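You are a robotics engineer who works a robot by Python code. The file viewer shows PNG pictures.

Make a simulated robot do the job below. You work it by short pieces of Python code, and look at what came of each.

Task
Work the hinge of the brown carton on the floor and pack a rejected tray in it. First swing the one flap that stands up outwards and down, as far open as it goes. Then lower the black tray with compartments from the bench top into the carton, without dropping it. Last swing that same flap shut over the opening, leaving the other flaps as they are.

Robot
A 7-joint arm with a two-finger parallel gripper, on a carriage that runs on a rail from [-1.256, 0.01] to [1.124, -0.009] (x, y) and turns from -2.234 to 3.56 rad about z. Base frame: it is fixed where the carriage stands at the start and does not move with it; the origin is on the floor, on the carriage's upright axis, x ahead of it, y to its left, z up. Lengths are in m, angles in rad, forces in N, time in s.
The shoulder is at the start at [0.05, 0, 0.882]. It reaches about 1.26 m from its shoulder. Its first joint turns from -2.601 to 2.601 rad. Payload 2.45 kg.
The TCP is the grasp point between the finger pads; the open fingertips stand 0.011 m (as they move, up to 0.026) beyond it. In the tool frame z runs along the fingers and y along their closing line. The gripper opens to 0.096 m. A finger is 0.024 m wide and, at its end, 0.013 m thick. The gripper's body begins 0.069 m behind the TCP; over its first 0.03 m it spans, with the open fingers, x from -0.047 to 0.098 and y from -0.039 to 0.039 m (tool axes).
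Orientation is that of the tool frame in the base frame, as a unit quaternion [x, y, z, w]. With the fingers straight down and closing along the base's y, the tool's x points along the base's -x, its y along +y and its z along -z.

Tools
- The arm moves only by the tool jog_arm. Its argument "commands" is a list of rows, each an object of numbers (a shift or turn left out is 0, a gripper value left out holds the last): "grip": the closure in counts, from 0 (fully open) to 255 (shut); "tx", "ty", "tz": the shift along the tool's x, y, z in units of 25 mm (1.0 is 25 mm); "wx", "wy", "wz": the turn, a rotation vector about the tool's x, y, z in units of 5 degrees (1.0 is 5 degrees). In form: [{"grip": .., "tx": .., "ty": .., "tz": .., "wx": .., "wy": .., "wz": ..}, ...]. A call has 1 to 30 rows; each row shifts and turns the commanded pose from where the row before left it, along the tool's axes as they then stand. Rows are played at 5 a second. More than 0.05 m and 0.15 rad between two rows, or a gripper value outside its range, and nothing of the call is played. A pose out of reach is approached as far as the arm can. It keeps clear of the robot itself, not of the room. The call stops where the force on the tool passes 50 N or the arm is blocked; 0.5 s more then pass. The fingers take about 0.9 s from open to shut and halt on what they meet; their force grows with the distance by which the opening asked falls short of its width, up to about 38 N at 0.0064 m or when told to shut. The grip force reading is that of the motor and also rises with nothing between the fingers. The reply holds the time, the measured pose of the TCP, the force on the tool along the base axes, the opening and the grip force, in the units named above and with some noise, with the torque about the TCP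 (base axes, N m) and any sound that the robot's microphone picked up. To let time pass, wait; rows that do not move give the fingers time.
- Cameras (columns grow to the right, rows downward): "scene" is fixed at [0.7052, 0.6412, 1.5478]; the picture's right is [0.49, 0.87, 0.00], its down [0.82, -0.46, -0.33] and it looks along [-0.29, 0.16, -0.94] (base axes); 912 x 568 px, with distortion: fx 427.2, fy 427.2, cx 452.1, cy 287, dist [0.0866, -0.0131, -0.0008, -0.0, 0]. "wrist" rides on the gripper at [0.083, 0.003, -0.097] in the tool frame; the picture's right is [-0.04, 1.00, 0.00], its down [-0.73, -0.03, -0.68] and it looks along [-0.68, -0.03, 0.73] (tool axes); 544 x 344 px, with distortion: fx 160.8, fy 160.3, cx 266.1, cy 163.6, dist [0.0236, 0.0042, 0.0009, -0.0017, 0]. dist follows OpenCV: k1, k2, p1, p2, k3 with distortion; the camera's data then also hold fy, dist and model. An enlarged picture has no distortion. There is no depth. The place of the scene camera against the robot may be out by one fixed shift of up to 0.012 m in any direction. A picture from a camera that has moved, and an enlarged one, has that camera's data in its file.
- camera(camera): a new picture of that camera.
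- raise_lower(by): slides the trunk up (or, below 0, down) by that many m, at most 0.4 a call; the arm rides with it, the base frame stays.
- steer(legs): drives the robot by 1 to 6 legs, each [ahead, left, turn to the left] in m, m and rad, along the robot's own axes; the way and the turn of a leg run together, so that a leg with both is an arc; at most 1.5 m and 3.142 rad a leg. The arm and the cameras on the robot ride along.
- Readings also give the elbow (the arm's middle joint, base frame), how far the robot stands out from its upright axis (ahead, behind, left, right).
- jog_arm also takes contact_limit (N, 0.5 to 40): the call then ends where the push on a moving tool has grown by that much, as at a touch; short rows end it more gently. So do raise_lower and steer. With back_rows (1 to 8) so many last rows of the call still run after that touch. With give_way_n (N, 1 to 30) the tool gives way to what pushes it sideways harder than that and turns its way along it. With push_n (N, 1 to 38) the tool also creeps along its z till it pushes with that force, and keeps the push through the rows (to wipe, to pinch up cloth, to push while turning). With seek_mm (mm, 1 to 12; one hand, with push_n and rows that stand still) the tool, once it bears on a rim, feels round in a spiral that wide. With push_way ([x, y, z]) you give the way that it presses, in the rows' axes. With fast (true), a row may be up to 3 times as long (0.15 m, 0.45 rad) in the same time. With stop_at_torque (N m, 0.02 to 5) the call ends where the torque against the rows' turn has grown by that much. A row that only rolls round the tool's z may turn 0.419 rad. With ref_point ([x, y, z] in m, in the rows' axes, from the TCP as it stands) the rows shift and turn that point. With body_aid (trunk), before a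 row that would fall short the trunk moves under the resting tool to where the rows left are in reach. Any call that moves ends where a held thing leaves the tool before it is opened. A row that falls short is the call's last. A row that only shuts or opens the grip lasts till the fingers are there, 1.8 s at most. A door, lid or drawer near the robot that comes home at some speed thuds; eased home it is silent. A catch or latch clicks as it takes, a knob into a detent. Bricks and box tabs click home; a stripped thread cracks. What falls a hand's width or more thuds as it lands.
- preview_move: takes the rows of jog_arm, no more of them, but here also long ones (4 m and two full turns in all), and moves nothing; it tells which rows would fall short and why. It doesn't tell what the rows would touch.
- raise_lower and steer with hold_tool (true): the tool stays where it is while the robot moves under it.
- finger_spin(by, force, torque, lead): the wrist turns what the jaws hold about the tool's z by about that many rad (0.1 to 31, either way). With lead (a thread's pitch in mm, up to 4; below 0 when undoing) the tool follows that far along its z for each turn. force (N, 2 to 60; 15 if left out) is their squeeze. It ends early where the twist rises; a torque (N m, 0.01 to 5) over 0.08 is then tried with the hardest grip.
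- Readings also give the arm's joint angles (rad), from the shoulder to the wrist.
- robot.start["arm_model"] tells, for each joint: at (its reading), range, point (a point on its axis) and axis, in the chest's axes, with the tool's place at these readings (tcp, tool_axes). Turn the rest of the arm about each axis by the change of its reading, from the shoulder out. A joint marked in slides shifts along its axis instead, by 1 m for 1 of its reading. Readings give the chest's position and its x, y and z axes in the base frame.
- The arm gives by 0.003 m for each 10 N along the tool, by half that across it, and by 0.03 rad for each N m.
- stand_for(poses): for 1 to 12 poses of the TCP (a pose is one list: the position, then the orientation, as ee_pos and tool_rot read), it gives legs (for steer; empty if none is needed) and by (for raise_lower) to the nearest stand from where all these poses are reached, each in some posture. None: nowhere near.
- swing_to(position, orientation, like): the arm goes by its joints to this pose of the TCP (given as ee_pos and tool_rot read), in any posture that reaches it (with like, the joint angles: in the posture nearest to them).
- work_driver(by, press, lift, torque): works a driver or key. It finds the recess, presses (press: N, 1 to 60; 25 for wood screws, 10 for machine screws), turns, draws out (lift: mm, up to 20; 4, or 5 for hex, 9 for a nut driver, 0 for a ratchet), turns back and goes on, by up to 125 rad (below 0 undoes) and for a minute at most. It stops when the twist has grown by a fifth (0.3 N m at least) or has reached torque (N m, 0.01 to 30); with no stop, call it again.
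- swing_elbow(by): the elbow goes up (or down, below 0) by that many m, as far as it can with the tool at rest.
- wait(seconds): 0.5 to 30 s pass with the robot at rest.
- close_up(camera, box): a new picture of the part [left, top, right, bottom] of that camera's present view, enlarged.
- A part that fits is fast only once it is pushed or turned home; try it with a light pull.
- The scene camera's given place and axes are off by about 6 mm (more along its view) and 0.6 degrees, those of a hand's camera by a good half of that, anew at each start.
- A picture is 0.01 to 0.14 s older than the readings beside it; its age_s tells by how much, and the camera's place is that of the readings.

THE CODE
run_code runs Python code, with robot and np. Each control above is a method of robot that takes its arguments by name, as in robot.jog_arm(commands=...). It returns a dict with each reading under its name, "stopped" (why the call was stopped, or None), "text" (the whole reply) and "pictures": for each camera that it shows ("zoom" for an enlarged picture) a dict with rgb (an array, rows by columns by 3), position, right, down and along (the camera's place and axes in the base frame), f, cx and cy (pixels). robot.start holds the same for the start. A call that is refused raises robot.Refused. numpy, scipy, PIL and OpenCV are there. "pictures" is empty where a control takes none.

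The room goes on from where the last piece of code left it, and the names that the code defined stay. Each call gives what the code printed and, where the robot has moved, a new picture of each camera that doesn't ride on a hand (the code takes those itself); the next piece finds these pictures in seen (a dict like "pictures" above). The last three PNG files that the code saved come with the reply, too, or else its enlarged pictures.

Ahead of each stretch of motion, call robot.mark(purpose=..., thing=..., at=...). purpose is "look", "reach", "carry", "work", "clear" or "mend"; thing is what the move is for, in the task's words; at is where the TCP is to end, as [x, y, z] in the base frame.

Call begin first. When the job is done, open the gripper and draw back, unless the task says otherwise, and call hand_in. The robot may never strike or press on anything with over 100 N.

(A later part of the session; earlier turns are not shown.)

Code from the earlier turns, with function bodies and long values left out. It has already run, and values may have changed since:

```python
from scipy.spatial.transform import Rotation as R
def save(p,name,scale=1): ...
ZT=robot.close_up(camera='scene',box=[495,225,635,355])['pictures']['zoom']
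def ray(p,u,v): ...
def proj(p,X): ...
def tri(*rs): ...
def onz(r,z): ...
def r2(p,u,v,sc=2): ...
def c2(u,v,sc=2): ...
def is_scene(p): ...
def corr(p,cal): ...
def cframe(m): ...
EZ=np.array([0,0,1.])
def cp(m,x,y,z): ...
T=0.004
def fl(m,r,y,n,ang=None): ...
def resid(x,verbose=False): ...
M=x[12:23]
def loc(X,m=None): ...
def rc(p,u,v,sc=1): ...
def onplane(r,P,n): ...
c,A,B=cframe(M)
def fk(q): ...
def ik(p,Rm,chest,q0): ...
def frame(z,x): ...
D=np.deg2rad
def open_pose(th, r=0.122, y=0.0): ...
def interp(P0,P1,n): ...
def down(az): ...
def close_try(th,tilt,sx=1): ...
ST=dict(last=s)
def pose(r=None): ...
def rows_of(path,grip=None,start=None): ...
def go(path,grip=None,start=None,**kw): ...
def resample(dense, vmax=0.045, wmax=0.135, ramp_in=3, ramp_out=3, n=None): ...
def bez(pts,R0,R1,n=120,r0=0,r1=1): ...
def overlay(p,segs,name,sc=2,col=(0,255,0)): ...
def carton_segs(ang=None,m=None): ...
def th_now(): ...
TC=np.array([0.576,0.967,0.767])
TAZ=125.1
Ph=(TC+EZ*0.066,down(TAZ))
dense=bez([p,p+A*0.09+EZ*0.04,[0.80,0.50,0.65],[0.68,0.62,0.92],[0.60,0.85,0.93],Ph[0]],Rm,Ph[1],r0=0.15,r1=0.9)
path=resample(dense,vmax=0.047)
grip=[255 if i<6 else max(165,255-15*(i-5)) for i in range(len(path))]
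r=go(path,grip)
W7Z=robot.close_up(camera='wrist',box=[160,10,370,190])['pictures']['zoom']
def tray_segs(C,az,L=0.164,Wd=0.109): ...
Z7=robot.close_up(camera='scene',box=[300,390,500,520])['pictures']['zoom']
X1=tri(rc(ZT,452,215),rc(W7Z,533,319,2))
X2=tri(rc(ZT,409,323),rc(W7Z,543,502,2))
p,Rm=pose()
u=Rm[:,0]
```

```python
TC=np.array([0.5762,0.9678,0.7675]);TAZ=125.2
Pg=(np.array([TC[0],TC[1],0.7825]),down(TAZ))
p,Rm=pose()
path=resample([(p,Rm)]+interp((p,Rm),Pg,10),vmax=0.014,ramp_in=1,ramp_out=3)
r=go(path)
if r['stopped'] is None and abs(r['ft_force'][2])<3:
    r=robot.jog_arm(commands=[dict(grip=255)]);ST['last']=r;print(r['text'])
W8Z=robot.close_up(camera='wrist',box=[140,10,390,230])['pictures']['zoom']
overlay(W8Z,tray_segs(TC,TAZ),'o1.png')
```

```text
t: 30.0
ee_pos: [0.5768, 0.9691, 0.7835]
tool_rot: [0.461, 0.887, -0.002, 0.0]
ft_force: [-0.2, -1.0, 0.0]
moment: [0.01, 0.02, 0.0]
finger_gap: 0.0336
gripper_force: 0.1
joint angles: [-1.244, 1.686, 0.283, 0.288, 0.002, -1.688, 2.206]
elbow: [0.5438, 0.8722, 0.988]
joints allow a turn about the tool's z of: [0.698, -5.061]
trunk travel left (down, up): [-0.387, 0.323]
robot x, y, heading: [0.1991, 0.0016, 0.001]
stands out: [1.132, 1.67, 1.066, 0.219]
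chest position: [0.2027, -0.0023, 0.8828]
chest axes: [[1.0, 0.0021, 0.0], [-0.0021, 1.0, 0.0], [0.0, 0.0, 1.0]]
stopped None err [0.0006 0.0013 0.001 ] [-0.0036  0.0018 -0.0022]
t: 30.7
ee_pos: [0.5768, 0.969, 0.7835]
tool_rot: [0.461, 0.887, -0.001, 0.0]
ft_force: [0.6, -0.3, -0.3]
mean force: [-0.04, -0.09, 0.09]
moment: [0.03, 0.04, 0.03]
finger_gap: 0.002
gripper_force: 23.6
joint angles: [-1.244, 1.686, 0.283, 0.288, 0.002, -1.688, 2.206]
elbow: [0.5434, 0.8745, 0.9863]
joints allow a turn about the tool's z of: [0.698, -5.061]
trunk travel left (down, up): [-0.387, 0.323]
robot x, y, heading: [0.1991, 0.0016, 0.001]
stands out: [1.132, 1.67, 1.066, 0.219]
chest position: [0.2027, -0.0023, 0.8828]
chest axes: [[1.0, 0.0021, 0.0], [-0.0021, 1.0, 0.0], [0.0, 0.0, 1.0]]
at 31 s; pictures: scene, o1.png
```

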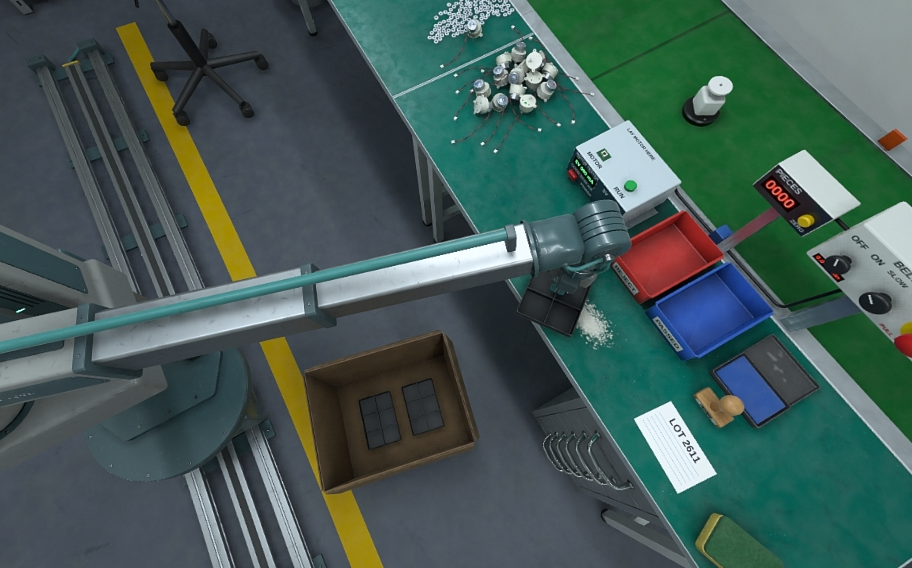

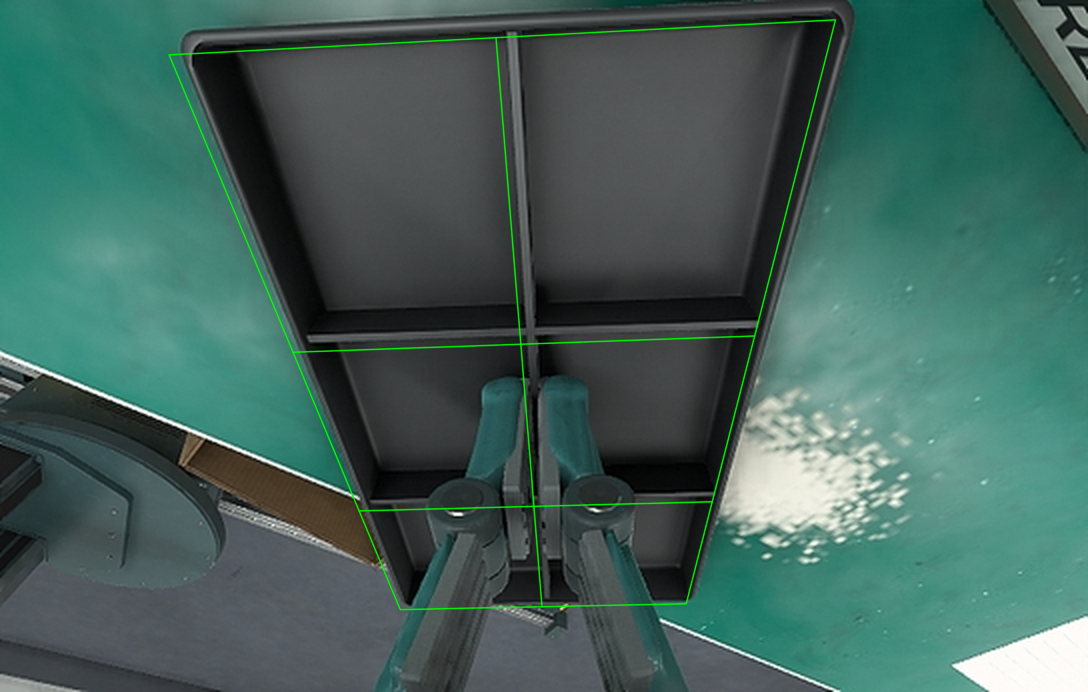

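```python
PAZ=np.rad2deg(M[2])+180
Pc=cp(M,0,0.076,0)
p,Rm=pose()
Pover=Pc+EZ*0.43
d1=bez([p,p+EZ*0.10,p+[0,-0.06,0.12],Pc+EZ*0.92,Pc+EZ*0.70,Pover],Rm,down(PAZ),r0=0.12,r1=0.8)
dense=d1+interp(d1[-1],(Pc+EZ*0.13,down(PAZ)),30)
path=resample(dense,vmax=0.04,ramp_in=4,ramp_out=3)
print(len(path),robot.preview_move(commands=rows_of(path))['text'])
mn=1
for a,b in path:
    cs=np.array([a+b@np.array([sx*0.083,sy*0.055,0.0345]) for sx in(-1,1) for sy in(-1,1)])
    print(a,round(cs[:,1].max(),3),round(cs[:,2].min(),3))
```

```text
30 would fall short: row 25, 26, 27, 28, 29, 30 (row 25: the arm would meet the robot's body; short by 0.02 m and 0.0 rad; the last pose is in reach with the trunk moved by -0.2 m; with body_aid the robot looks for a place from which the rows are in reach)
[0.5768 0.9688 0.7913] 1.068 0.757
[0.5768 0.9673 0.8068] 1.067 0.772
[0.5768 0.9602 0.8291] 1.06 0.794
[0.5769 0.9402 0.8526] 1.04 0.818
[0.5769 0.9049 0.8688] 1.004 0.834
[0.577  0.8663 0.8739] 0.965 0.839
[0.5772 0.8274 0.8711] 0.925 0.836
[0.5773 0.7897 0.8615] 0.886 0.827
[0.5774 0.7541 0.8456] 0.849 0.811
[0.5775 0.7218 0.8237] 0.815 0.789
[0.5776 0.694  0.7965] 0.785 0.762
[0.5777 0.671  0.765 ] 0.76 0.73
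[0.5777 0.6531 0.7303] 0.739 0.696
[0.5778 0.6397 0.6937] 0.723 0.659
[0.5778 0.6301 0.6559] 0.71 0.621
[0.5778 0.6236 0.6174] 0.7 0.583
[0.5778 0.6194 0.5787] 0.692 0.544
[0.5779 0.617  0.5397] 0.69 0.505
[0.5779 0.6158 0.5007] 0.689 0.466
[0.5779 0.6155 0.4617] 0.688 0.427
[0.5779 0.6154 0.4227] 0.688 0.388
[0.5779 0.6154 0.3836] 0.688 0.349
[0.5779 0.6154 0.3446] 0.688 0.31
[0.5779 0.6154 0.3056] 0.688 0.271
[0.5779 0.6154 0.2666] 0.688 0.232
[0.5779 0.6154 0.2276] 0.688 0.193
[0.5779 0.6154 0.1885] 0.688 0.154
[0.5779 0.6154 0.1593] 0.688 0.125
[0.5779 0.6154 0.1398] 0.688 0.105
[0.5779 0.6154 0.13  ] 0.688 0.096
at 31 s; pictures: scene
```

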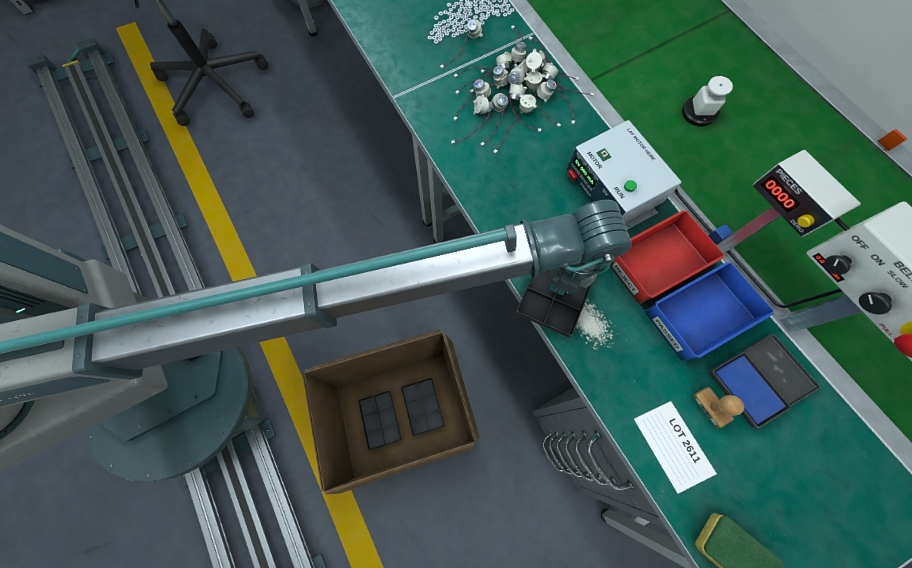

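```python
sh=np.array(r['chest position'])+[0.05,0,0]
def probe(az,el,Lr=0.8):
    wc=sh+Lr*np.array([np.cos(D(el))*np.cos(D(az)),np.cos(D(el))*np.sin(D(az)),np.sin(D(el))])
    w0=sh+Lr*np.array([np.cos(D(az)),np.sin(D(az)),0])
    Rm=down(az+100)
    t=robot.preview_move(commands=rows_of([(w0-EZ*0.2166,Rm),(wc-EZ*0.2166,Rm)]))['text']
    return t
for az in (90,75,62,50,40,30,20,10,0):
    lo,hi=-52.,-20.
    for _ in range(6):
        mid=(lo+hi)/2
        if probe(az,mid).startswith('every'): hi=mid
        else: lo=mid
    print(az,hi,probe(az,lo)[:110])
print(robot.stand_for(poses=[list(Pc+EZ*z)+list(R.from_matrix(down(PAZ)).as_quat()) for z in (0.45,0.04)])['text'])
```

```text
90 -30.5 would fall short: row 2 (row 2: the arm would meet the robot's body; short by 0.004 m and 0.0 rad; the last po
75 -28.5 would fall short: row 2 (row 2: the arm would meet the robot's body; short by 0.006 m and 0.0 rad; the last po
62 -28.5 would fall short: row 2 (row 2: the arm would meet the robot's body; short by 0.008 m and 0.0 rad; the last po
50 -34.0 would fall short: row 2 (row 2: the arm would meet the robot's body; short by 0.004 m and 0.0 rad; the last po
40 -39.5 would fall short: row 2 (row 2: the arm would meet the robot's body; short by 0.006 m and 0.0 rad; the last po
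30 -44.0 would fall short: row 2 (row 2: the arm would meet the robot's body; short by 0.009 m and 0.0 rad; the last po
20 -47.5 would fall short: row 2 (row 2: the arm would meet the robot's body; short by 0.009 m and 0.0 rad; the last po
10 -50.0 would fall short: row 2 (row 2: the arm would meet the robot's body; short by 0.003 m and 0.0 rad; the last po
0 -51.5 every row is in reach
legs: []
by: -0.3
at 31 s; pictures: scene
```

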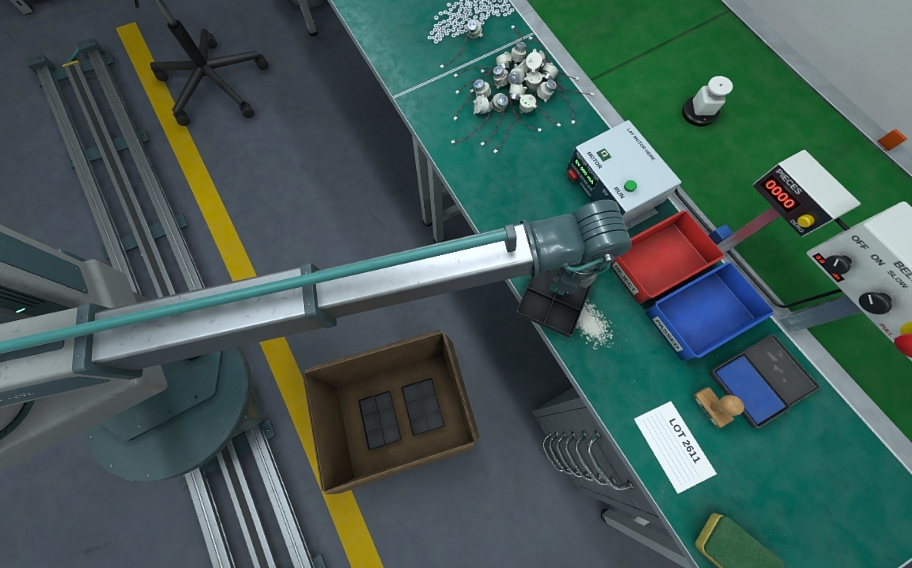

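```python
robot.mark(purpose='carry',thing='black tray with compartments',at=(Pc+EZ*0.057).tolist())
p,Rm=pose()
d1=bez([p,p+EZ*0.09,p+[0,-0.06,0.09],Pc+EZ*0.90,Pc+EZ*0.70,Pover],Rm,down(PAZ),r0=0.12,r1=0.8)
path=resample(d1,vmax=0.042,ramp_in=4,ramp_out=3)
print(len(path),robot.preview_move(commands=rows_of(path))['text'])
r=go(path)
W9Z=robot.close_up(camera='wrist',box=[140,10,390,230])['pictures']['zoom'];save(W9Z,'o1.png',2)
if r['stopped'] is None and r['finger_gap']>0.0005:
    r=robot.steer(legs=[[0,0,0.55]],hold_tool=True);ST['last']=r;print(r['text'],r['stopped'])
    print(robot.preview_move(commands=rows_of(interp(pose(),(Pc+EZ*0.036,down(PAZ)),10)))['text'])
```

```text
21 every row is in reach
t: 35.4
ee_pos: [0.5816, 0.6165, 0.4295]
tool_rot: [0.116, 0.993, 0.001, -0.001]
ft_force: [-0.2, -0.3, -0.5]
moment: [0.01, 0.0, 0.0]
finger_gap: 0.002
gripper_force: 34.0
joint angles: [-1.08, 1.244, 0.138, 0.141, 0.002, -1.244, 1.314]
elbow: [0.5383, 0.531, 0.6799]
joints allow a turn about the tool's z of: [1.571, -4.189]
trunk travel left (down, up): [-0.387, 0.323]
robot x, y, heading: [0.1991, 0.0016, 0.001]
stands out: [1.132, 1.67, 0.667, 0.218]
chest position: [0.2027, -0.0023, 0.8828]
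chest axes: [[1.0, 0.0021, 0.0], [-0.0021, 1.0, 0.0], [0.0, 0.0, 1.0]]
stopped None err [ 0.0037  0.0011 -0.0005] [0.0022 0.0018 0.0006]
t: 40.3
ee_pos: [0.5763, 0.6185, 0.4285]
tool_rot: [0.113, 0.994, 0.0, -0.001]
ft_force: [-0.3, 0.3, -0.4]
moment: [0.01, -0.03, -0.01]
finger_gap: 0.002
gripper_force: 34.2
joint angles: [-0.503, 1.236, 0.129, 0.133, 0.002, -1.236, 1.288]
elbow: [0.5353, 0.5368, 0.6785]
trunk travel left (down, up): [-0.387, 0.323]
robot x, y, heading: [0.2046, 0.0002, 0.556]
stands out: [1.02, 1.473, 0.999, 0.71]
chest position: [0.2027, -0.0023, 0.8828]
chest axes: [[0.848, 0.53, -0.0001], [-0.53, 0.848, 0.0], [0.0001, 0.0, 1.0]] None
every row is in reach
at 40 s; pictures: scene, o1.png
```

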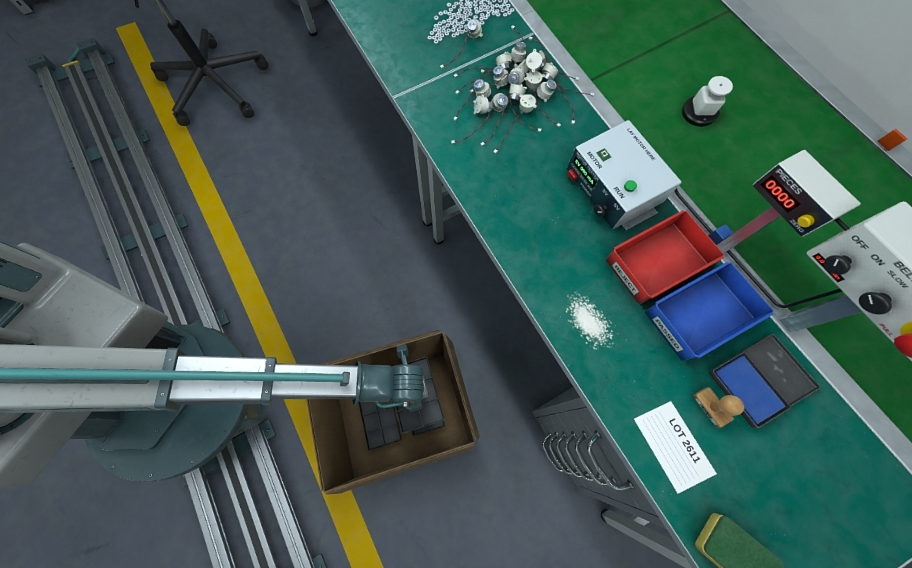

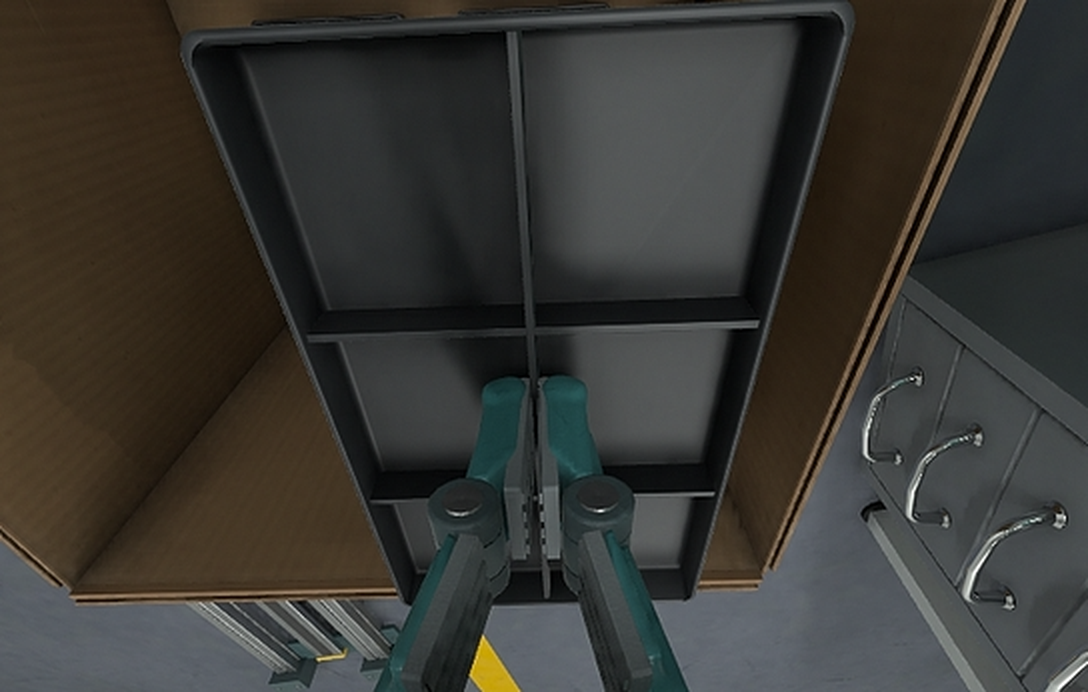

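```python
P0=pose()
path=resample([P0]+interp(P0,(Pc+EZ*0.076,down(PAZ)),20),vmax=0.036,ramp_in=2,ramp_out=4)
r=go(path)
W10=robot.close_up(camera='wrist',box=[60,0,460,250])['pictures']['zoom']
overlay(W10,carton_segs(D(175))+tray_segs(cp(M,0,-0.0755,0.022),PAZ)+tray_segs(cp(M,0,0.076,0.022),PAZ)[:1],'o1.png')
Z10=robot.close_up(camera='scene',box=[280,310,500,510])['pictures']['zoom'];save(Z10,'o2.png')
```

```text
t: 43.4
ee_pos: [0.5782, 0.6161, 0.0759]
tool_rot: [0.116, 0.993, -0.001, -0.001]
ft_force: [-0.7, -0.3, -0.2]
moment: [-0.01, 0.02, 0.01]
finger_gap: 0.002
gripper_force: 34.4
joint angles: [-0.499, 0.857, 0.218, 0.222, 0.002, -0.857, 1.292]
elbow: [0.5434, 0.5512, 0.3582]
joints allow a turn about the tool's z of: [1.571, -4.189]
trunk travel left (down, up): [-0.387, 0.323]
robot x, y, heading: [0.2046, 0.0002, 0.556]
stands out: [1.02, 1.473, 0.999, 0.71]
chest position: [0.2027, -0.0023, 0.8828]
chest axes: [[0.848, 0.53, -0.0001], [-0.53, 0.848, 0.0], [0.0, 0.0001, 1.0]]
stopped None err [ 0.0003  0.0007 -0.0001] [-0.0018  0.0022  0.0006]
at 43 s; pictures: scene, o1.png, o2.png
```

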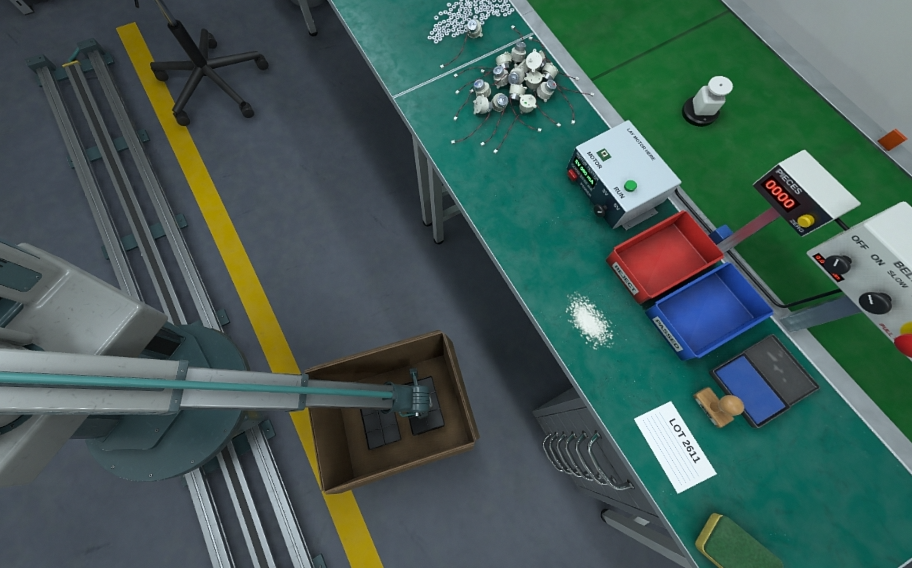

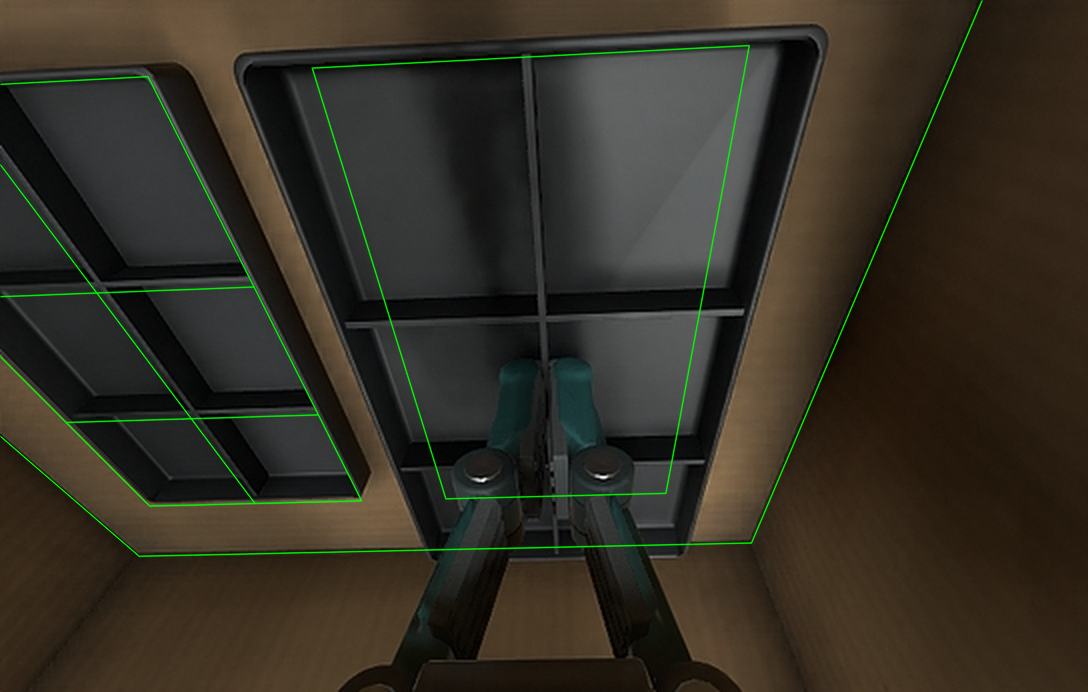

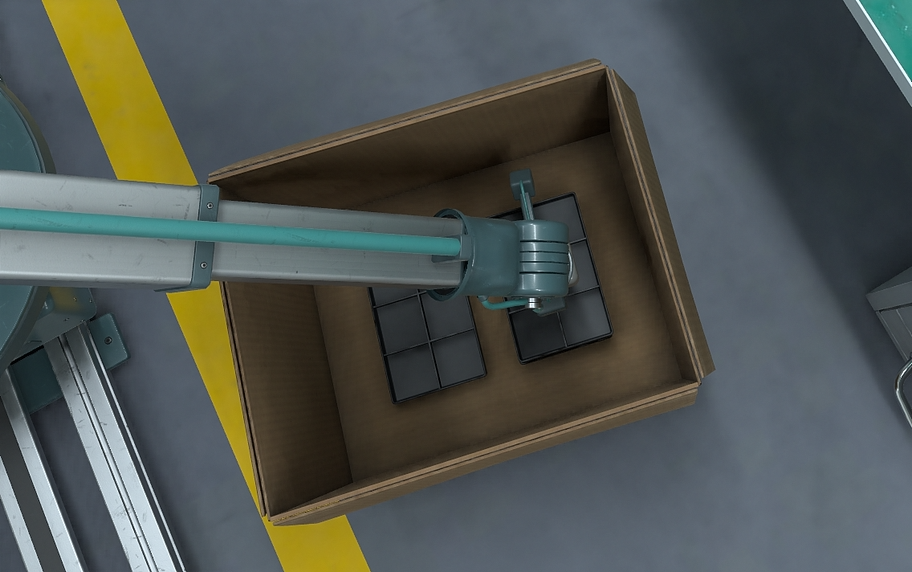

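```python
zs=[0.071,0.067,0.064]+list(np.arange(0.062,0.045,-0.0013))
r=go([(Pc+EZ*z,down(PAZ)) for z in zs],contact_limit=2.5)
W11=robot.close_up(camera='wrist',box=[60,0,460,250])['pictures']['zoom']
overlay(W11,tray_segs(cp(M,0,-0.0755,0.022),PAZ)+tray_segs(cp(M,0,0.076,0.022),PAZ)[:1],'o1.png')
```

```text
t: 46.3
ee_pos: [0.5772, 0.6146, 0.0553]
tool_rot: [0.116, 0.993, 0.0, 0.0]
ft_force: [0.4, -0.2, -0.4]
moment: [0.0, -0.06, -0.03]
finger_gap: 0.002
gripper_force: 34.1
joint angles: [-0.499, 0.838, 0.225, 0.227, 0.0, -0.84, 1.293]
elbow: [0.5436, 0.5497, 0.3379]
joints allow a turn about the tool's z of: [1.571, -4.189]
trunk travel left (down, up): [-0.387, 0.323]
robot x, y, heading: [0.2046, 0.0002, 0.556]
stands out: [1.02, 1.473, 0.999, 0.71]
chest position: [0.2027, -0.0023, 0.8828]
chest axes: [[0.848, 0.53, 0.0], [-0.53, 0.848, 0.0], [0.0, 0.0, 1.0]]
stopped in row 12: the force on the tool changed by as much as was asked; the commanded pose now lies on the row's line, as far along as the tool got
stopped stopped in row 12: the force on the tool changed by as much as was asked; the commanded pose now lies on the row's line, as far along as the tool got err [-0.0007 -0.0008  0.0102] [0.     0.     0.0006]
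at 46 s; pictures: scene, o1.png
```

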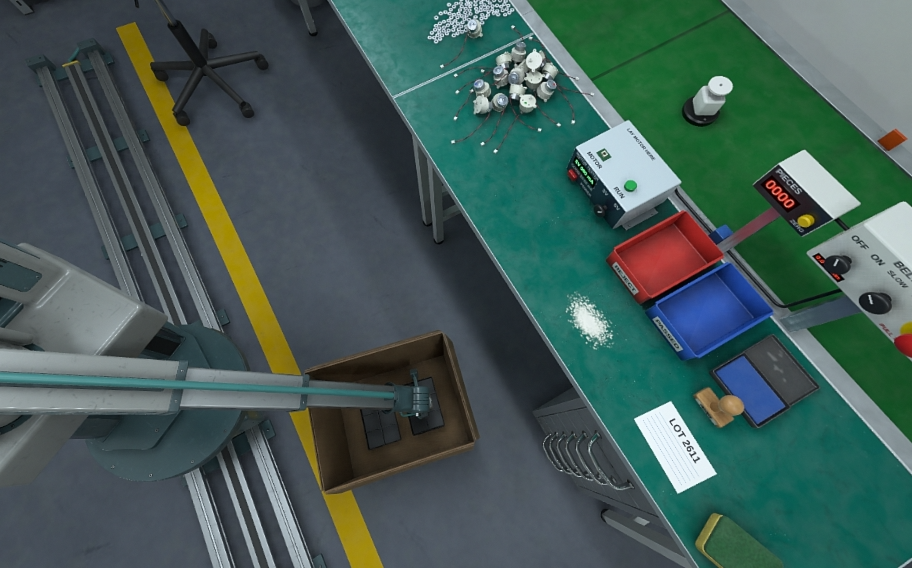

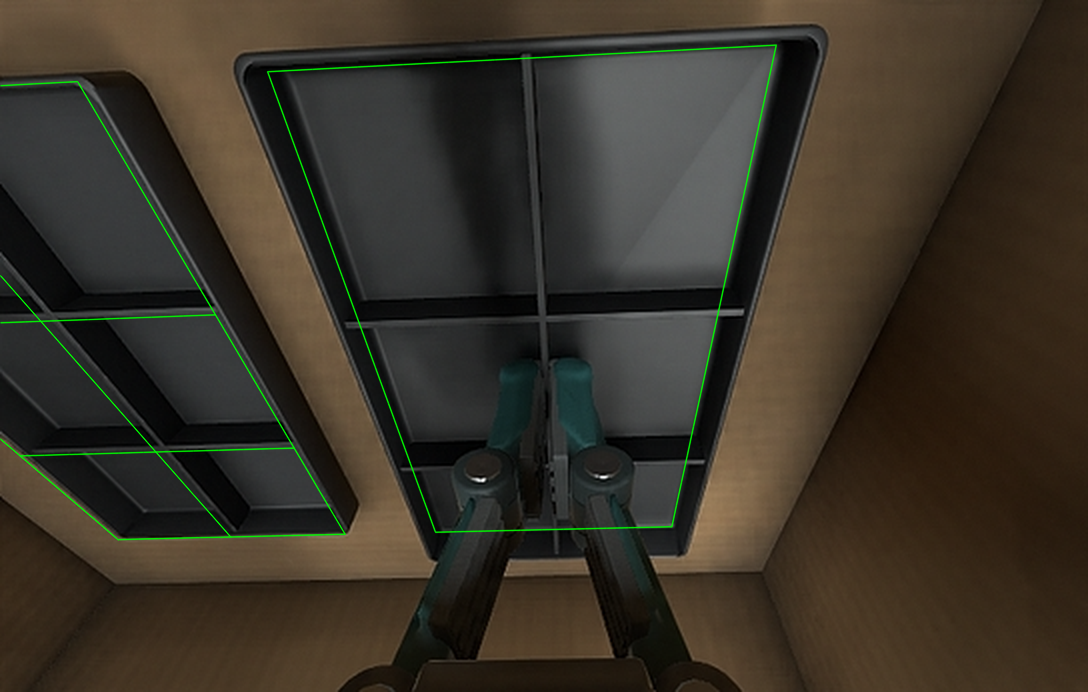

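```python
def boxpts(x0,x1,y0,y1,z0,z1,st=0.004):
    g=[np.linspace(a,b,max(2,int(abs(b-a)/st)+1)) for a,b in((x0,x1),(y0,y1),(z0,z1))]
    return np.array(np.meshgrid(*g)).reshape(3,-1).T
def hand(gap=0.096):
    zt=0.026-0.015*(gap/0.096)**2;parts={}
    for sgn,nm in((-1,'1'),(1,'2')):
        parts['f'+nm]=boxpts(-.012,.012,sgn*gap/2,sgn*(gap/2+.013),zt-.04,zt,0.002)
        parts['k'+nm]=boxpts(-.0145,.0145,sgn*(gap/2+.005),sgn*(gap/2+.021),zt-.054,zt-.038)
        a=np.array([0,sgn*(gap/2+.013),zt-.046]);b=np.array([0,sgn*.024,-.072])
        parts['l'+nm]=np.concatenate([boxpts(-.012,.012,-.009,.009,-.009,.009,0.009)+a+(b-a)*t for t in np.linspace(0,1,8)])
    parts['body']=boxpts(-.047,.035,-.042,.042,-.16,-.069,0.01)
    parts['cam']=boxpts(.03,.105,-.018,.02,-.135,-.075,0.01)
    parts['wrist']=boxpts(-.055,.055,-.055,.055,-.27,-.16,0.015)
    return parts
HO=hand();LM=np.stack([A,B,EZ],1)
def boxd(P,lo,hi): return np.linalg.norm(np.maximum(np.maximum(np.array(lo)-P,P-np.array(hi)),0),axis=1).min()
def clear(Pz,H=HO,flap=False):
    w_,l_,h_=M[3],M[4],M[5]+0.002
    obs={'+xw':((w_-T,-l_,0),(w_,l_,h_)),'-xw':((-w_-.045,-l_,0),(-w_+T,l_,h_)),'-yw':((-w_,-l_,0),(w_,-l_+T,h_)),'+yw':((-w_,l_-T,0),(w_,l_+.03,h_)),
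         '-yf1':((-.149,-.243,.2),(.149,-l_,.28)),'-yf2':((-.149,-.225,.28),(.149,-l_,h_))}
    if flap: obs['flap']=((w_,-.194,.204),(.173,.194,h_))
    out=[]
    for k,pts in H.items():
        Q=(Pz[0]+pts@Pz[1].T-c)@LM
        out+=[(round(float(boxd(Q,*b)),4),k,o) for o,b in obs.items()]
    return min(out)
HX,HZ=0.1575,0.3555
def pushed(Pz,H=HO):
    out=[]
    for k,pts in H.items():
        Q=(Pz[0]+pts@Pz[1].T-c)@LM
        rr=np.hypot(Q[:,0]-HX,Q[:,2]-HZ);ok=(rr<0.151)&(abs(Q[:,1])<M[8])
        if ok.any():
            t=np.rad2deg(np.arctan2(Q[ok,0]-HX,Q[ok,2]-HZ)-0.002/rr[ok]);t=np.where(t<-150,t+360,t);out.append((round(float(t.min()),1),k))
    return sorted(out)[:2]
def Rloc(psi,pit):
    z=np.array([-np.sin(D(psi)),np.cos(D(psi))*np.cos(D(pit)),-np.cos(D(psi))*np.sin(D(pit))]);x_=np.array([0,np.sin(D(pit)),np.cos(D(pit))])
    return frame(LM@z,LM@x_)
R_IN=Rloc(35,32)
EDGE=np.array([0.012,-0.048,0.011])   # leading upper corner of the inner finger's pad
def by_edge(xl,yl,zl,Rm=R_IN): return cp(M,xl,yl,zl)-Rm@EDGE,Rm
Ppre=by_edge(0.176,-0.222,0.226)
Pins=by_edge(0.165,-0.190,0.217)
print(clear(Ppre,flap=True),clear(Pins),pushed(Pins))
p,Rm=pose()
Pup=(p+EZ*0.30,Rm)
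lp=loc(Ppre[0]);print(lp)
dense=[(p,Rm)]+interp((p,Rm),Pup,20)+bez([Pup[0],Pup[0]+EZ*0.16,cp(M,0.2,-0.17,0.56),cp(M,lp[0]+0.07,lp[1]-0.07,0.36),Ppre[0]],Rm,R_IN,r0=0.08,r1=0.88)[1:]
path=resample(dense,vmax=0.044,ramp_in=3,ramp_out=3)
print(len(path),robot.preview_move(commands=rows_of(path+[Pins]))['text'])
for P_ in path: print(loc(P_[0]),clear(P_,flap=True))
```

```text
(0.0164, 'f1', '-yf1') (0.0, 'f1', '+xw') [(102.1, 'cam'), (175.1, 'f1')]
[ 0.2216 -0.2127  0.206 ]
25 every row is in reach
[-0.0005  0.075   0.0661] (0.0449, 'cam', '-xw')
[-0.0005  0.075   0.0878] (0.0449, 'cam', '-xw')
[-0.0005  0.075   0.1204] (0.0449, 'cam', '-xw')
[-0.0005  0.075   0.1637] (0.0449, 'cam', '-xw')
[-0.0005  0.075   0.2071] (0.0449, 'cam', '-xw')
[-0.0005  0.075   0.2505] (0.0449, 'cam', '-xw')
[-0.0005  0.075   0.2939] (0.0468, 'cam', '-xw')
[-0.0005  0.075   0.3373] (0.0503, 'l2', '+yw')
[0.0015 0.0727 0.3804] (0.0627, 'f2', '+yw')
[0.0135 0.0579 0.4188] (0.0922, 'f2', '+yw')
[0.0334 0.0336 0.4475] (0.1278, 'f2', '+xw')
[0.0576 0.0039 0.4663] (0.1218, 'f2', '+xw')
[ 0.0838 -0.0282  0.4765] (0.1159, 'f2', '+xw')
[ 0.1107 -0.0613  0.4789] (0.1103, 'f2', '+xw')
[ 0.1374 -0.0943  0.4744] (0.1036, 'f2', 'flap')
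[ 0.1633 -0.1263  0.463 ] (0.0926, 'f2', 'flap')
[ 0.1874 -0.1564  0.4447] (0.0753, 'f1', '+xw')
[ 0.2087 -0.1835  0.4196] (0.0562, 'f1', '-yf2')
[ 0.2261 -0.206   0.3877] (0.0445, 'f1', '-yf2')
[ 0.2378 -0.2222  0.3501] (0.0397, 'f1', '-yf2')
[ 0.2426 -0.2303  0.3085] (0.0441, 'f1', '-yf2')
[ 0.2396 -0.2295  0.2658] (0.0351, 'f1', '-yf1')
[ 0.2324 -0.2232  0.2348] (0.0272, 'f1', '-yf1')
[ 0.2256 -0.2166  0.2153] (0.0203, 'f1', '-yf1')
[ 0.2216 -0.2127  0.206 ] (0.0164, 'f1', '-yf1')
at 46 s; pictures: scene
```

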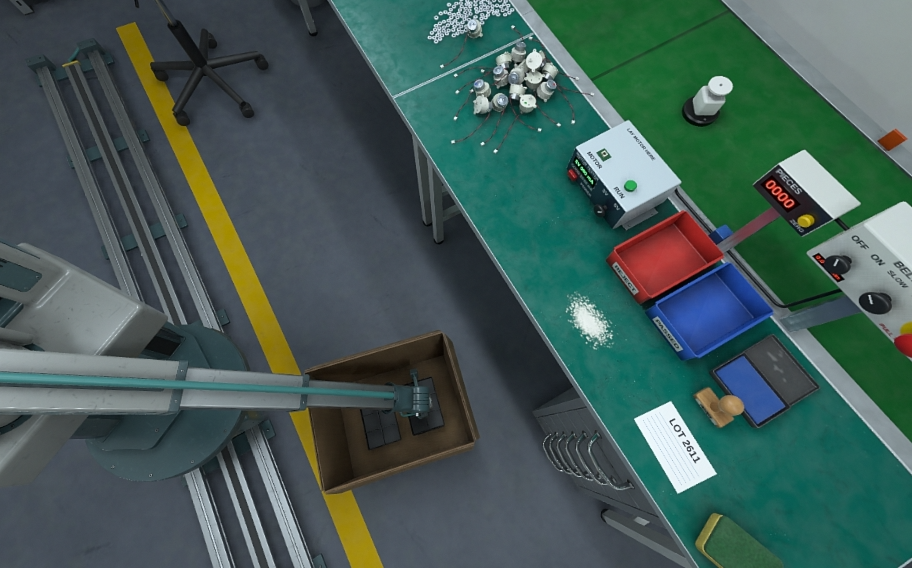

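```python
p,Rm=pose();Pup=(p+EZ*0.31,Rm)
robot.mark(purpose='clear',thing='black tray with compartments',at=Pup[0].tolist())
r=robot.jog_arm(commands=[dict(grip=175)]);ST['last']=r;print(r['finger_gap'],r['stopped'],r.get('sound'))
P0=pose()
path=resample([P0]+interp(P0,Pup,20),vmax=0.044,ramp_in=3,ramp_out=1)
grip=[175,175,175,175]+list(np.linspace(150,0,len(path)-4).round())
r=go(path,grip)
W12=robot.close_up(camera='wrist',box=[120,0,420,200])['pictures']['zoom'];save(W12,'o1.png',2)
```

```text
0.0302 None None
t: 49.6
ee_pos: [0.5779, 0.6141, 0.3653]
tool_rot: [0.116, 0.993, 0.002, 0.0]
ft_force: [-0.4, 0.8, 0.6]
moment: [0.01, 0.01, -0.02]
finger_gap: 0.096
gripper_force: 0.1
joint angles: [-0.499, 1.154, 0.138, 0.141, 0.0, -1.15, 1.292]
elbow: [0.5353, 0.5349, 0.6223]
joints allow a turn about the tool's z of: [1.571, -4.189]
trunk travel left (down, up): [-0.387, 0.323]
robot x, y, heading: [0.2046, 0.0002, 0.556]
stands out: [1.02, 1.473, 0.999, 0.71]
chest position: [0.2027, -0.0023, 0.8828]
chest axes: [[0.848, 0.53, 0.0], [-0.53, 0.848, 0.0], [0.0, 0.0, 1.0]]
stopped None err [ 0.0007 -0.0005 -0.    ] [ 0.004  -0.0005  0.    ]
at 50 s; pictures: scene, o1.png
```

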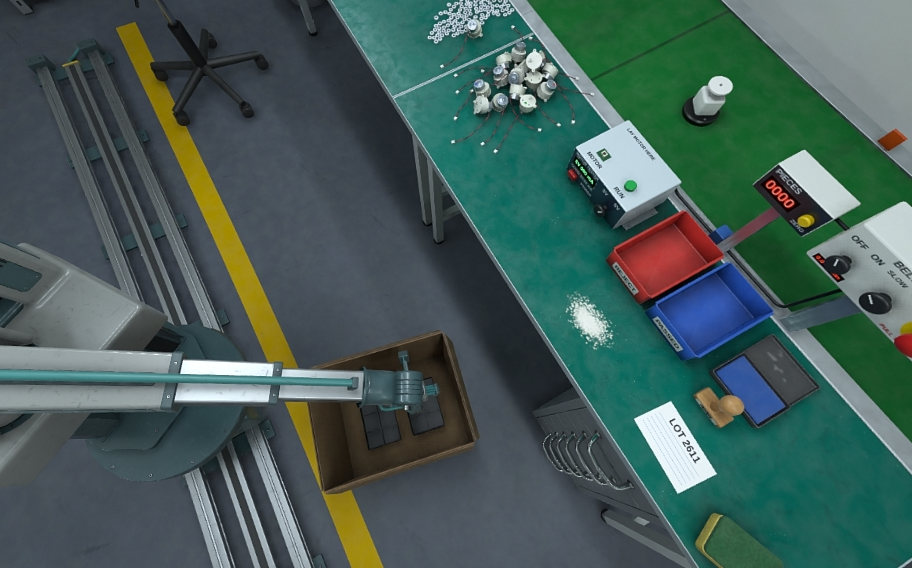

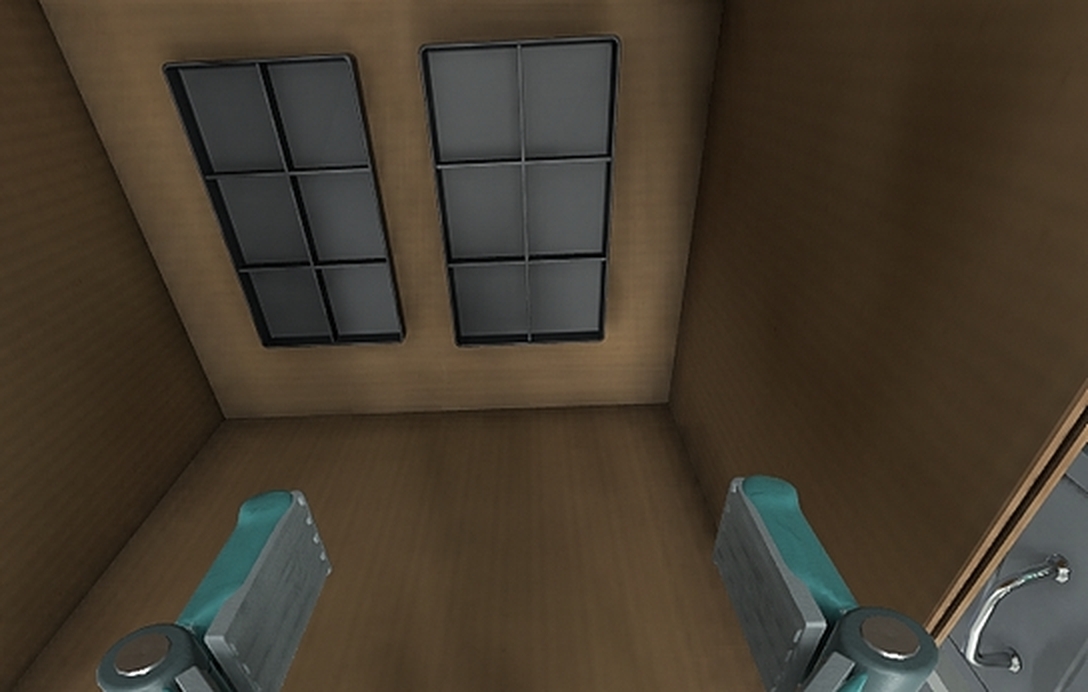

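```python
p,Rm=pose()
dense=bez([p,p+EZ*0.12,cp(M,0.2,-0.17,0.54),cp(M,lp[0]+0.07,lp[1]-0.07,0.36),Ppre[0]],Rm,R_IN,r0=0.05,r1=0.88)
path=resample(dense,vmax=0.044,ramp_in=1,ramp_out=3)
print(len(path),robot.preview_move(commands=rows_of(path+[Pins]))['text'],[clear(P_,flap=True)[0] for P_ in path])
robot.mark(purpose='reach',thing='opened flap of the carton',at=Pins[0].tolist())
r=go(path,0)
W13=robot.camera(camera='wrist')['pictures']['wrist']
W13Z=robot.close_up(camera='wrist',box=[140,90,280,200])['pictures']['zoom']
def corner_segs(th=175):
    f=lambda r_,y,n:cp(M,HX+r_*np.sin(D(th))+n*np.cos(D(th)),y,HZ+r_*np.cos(D(th))-n*np.sin(D(th)))
    return [[cp(M,M[3],-M[4],0),cp(M,M[3],-M[4],M[5])],[cp(M,-M[3],-M[4],0),cp(M,M[3],-M[4],0),cp(M,M[3],M[4],0)],
      [f(0,-M[8],.002),f(.1504,-M[8],.002),f(.1504,-M[8],-.002),f(0,-M[8],-.002)],[f(.1504,-M[8],-.002),f(.1504,M[8],-.002)]]
overlay(W13,corner_segs(),'o1.png');overlay(W13Z,corner_segs(),'o2.png')
Z13=robot.close_up(camera='scene',box=[280,465,400,565])['pictures']['zoom'];overlay(Z13,corner_segs(),'o3.png',2)
```

```text
17 every row is in reach [0.0648, 0.0961, 0.1183, 0.1083, 0.0998, 0.0936, 0.0872, 0.0779, 0.0625, 0.0466, 0.0399, 0.0389, 0.0443, 0.0346, 0.0269, 0.0202, 0.0164]
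t: 53.5
ee_pos: [0.7255, 0.2837, 0.2093]
tool_rot: [0.564, 0.633, 0.198, -0.492]
ft_force: [0.1, -0.7, 0.4]
moment: [0.02, 0.0, 0.0]
finger_gap: 0.096
gripper_force: 0.1
joint angles: [0.41, 0.78, 0.176, 0.178, 1.038, -1.454, 1.086]
elbow: [0.7409, 0.0969, 0.3753]
joints allow a turn about the tool's z of: [1.92, -4.014]
trunk travel left (down, up): [-0.387, 0.323]
robot x, y, heading: [0.2046, 0.0002, 0.556]
stands out: [1.02, 1.473, 0.999, 0.71]
chest position: [0.2027, -0.0023, 0.8828]
chest axes: [[0.848, 0.53, 0.0], [-0.53, 0.848, 0.0], [0.0, 0.0, 1.0]]
stopped None err [-0.0013  0.0003  0.0033] [-0.0038 -0.0008  0.0029]
at 53 s; pictures: scene, o1.png, o2.png, o3.png
```

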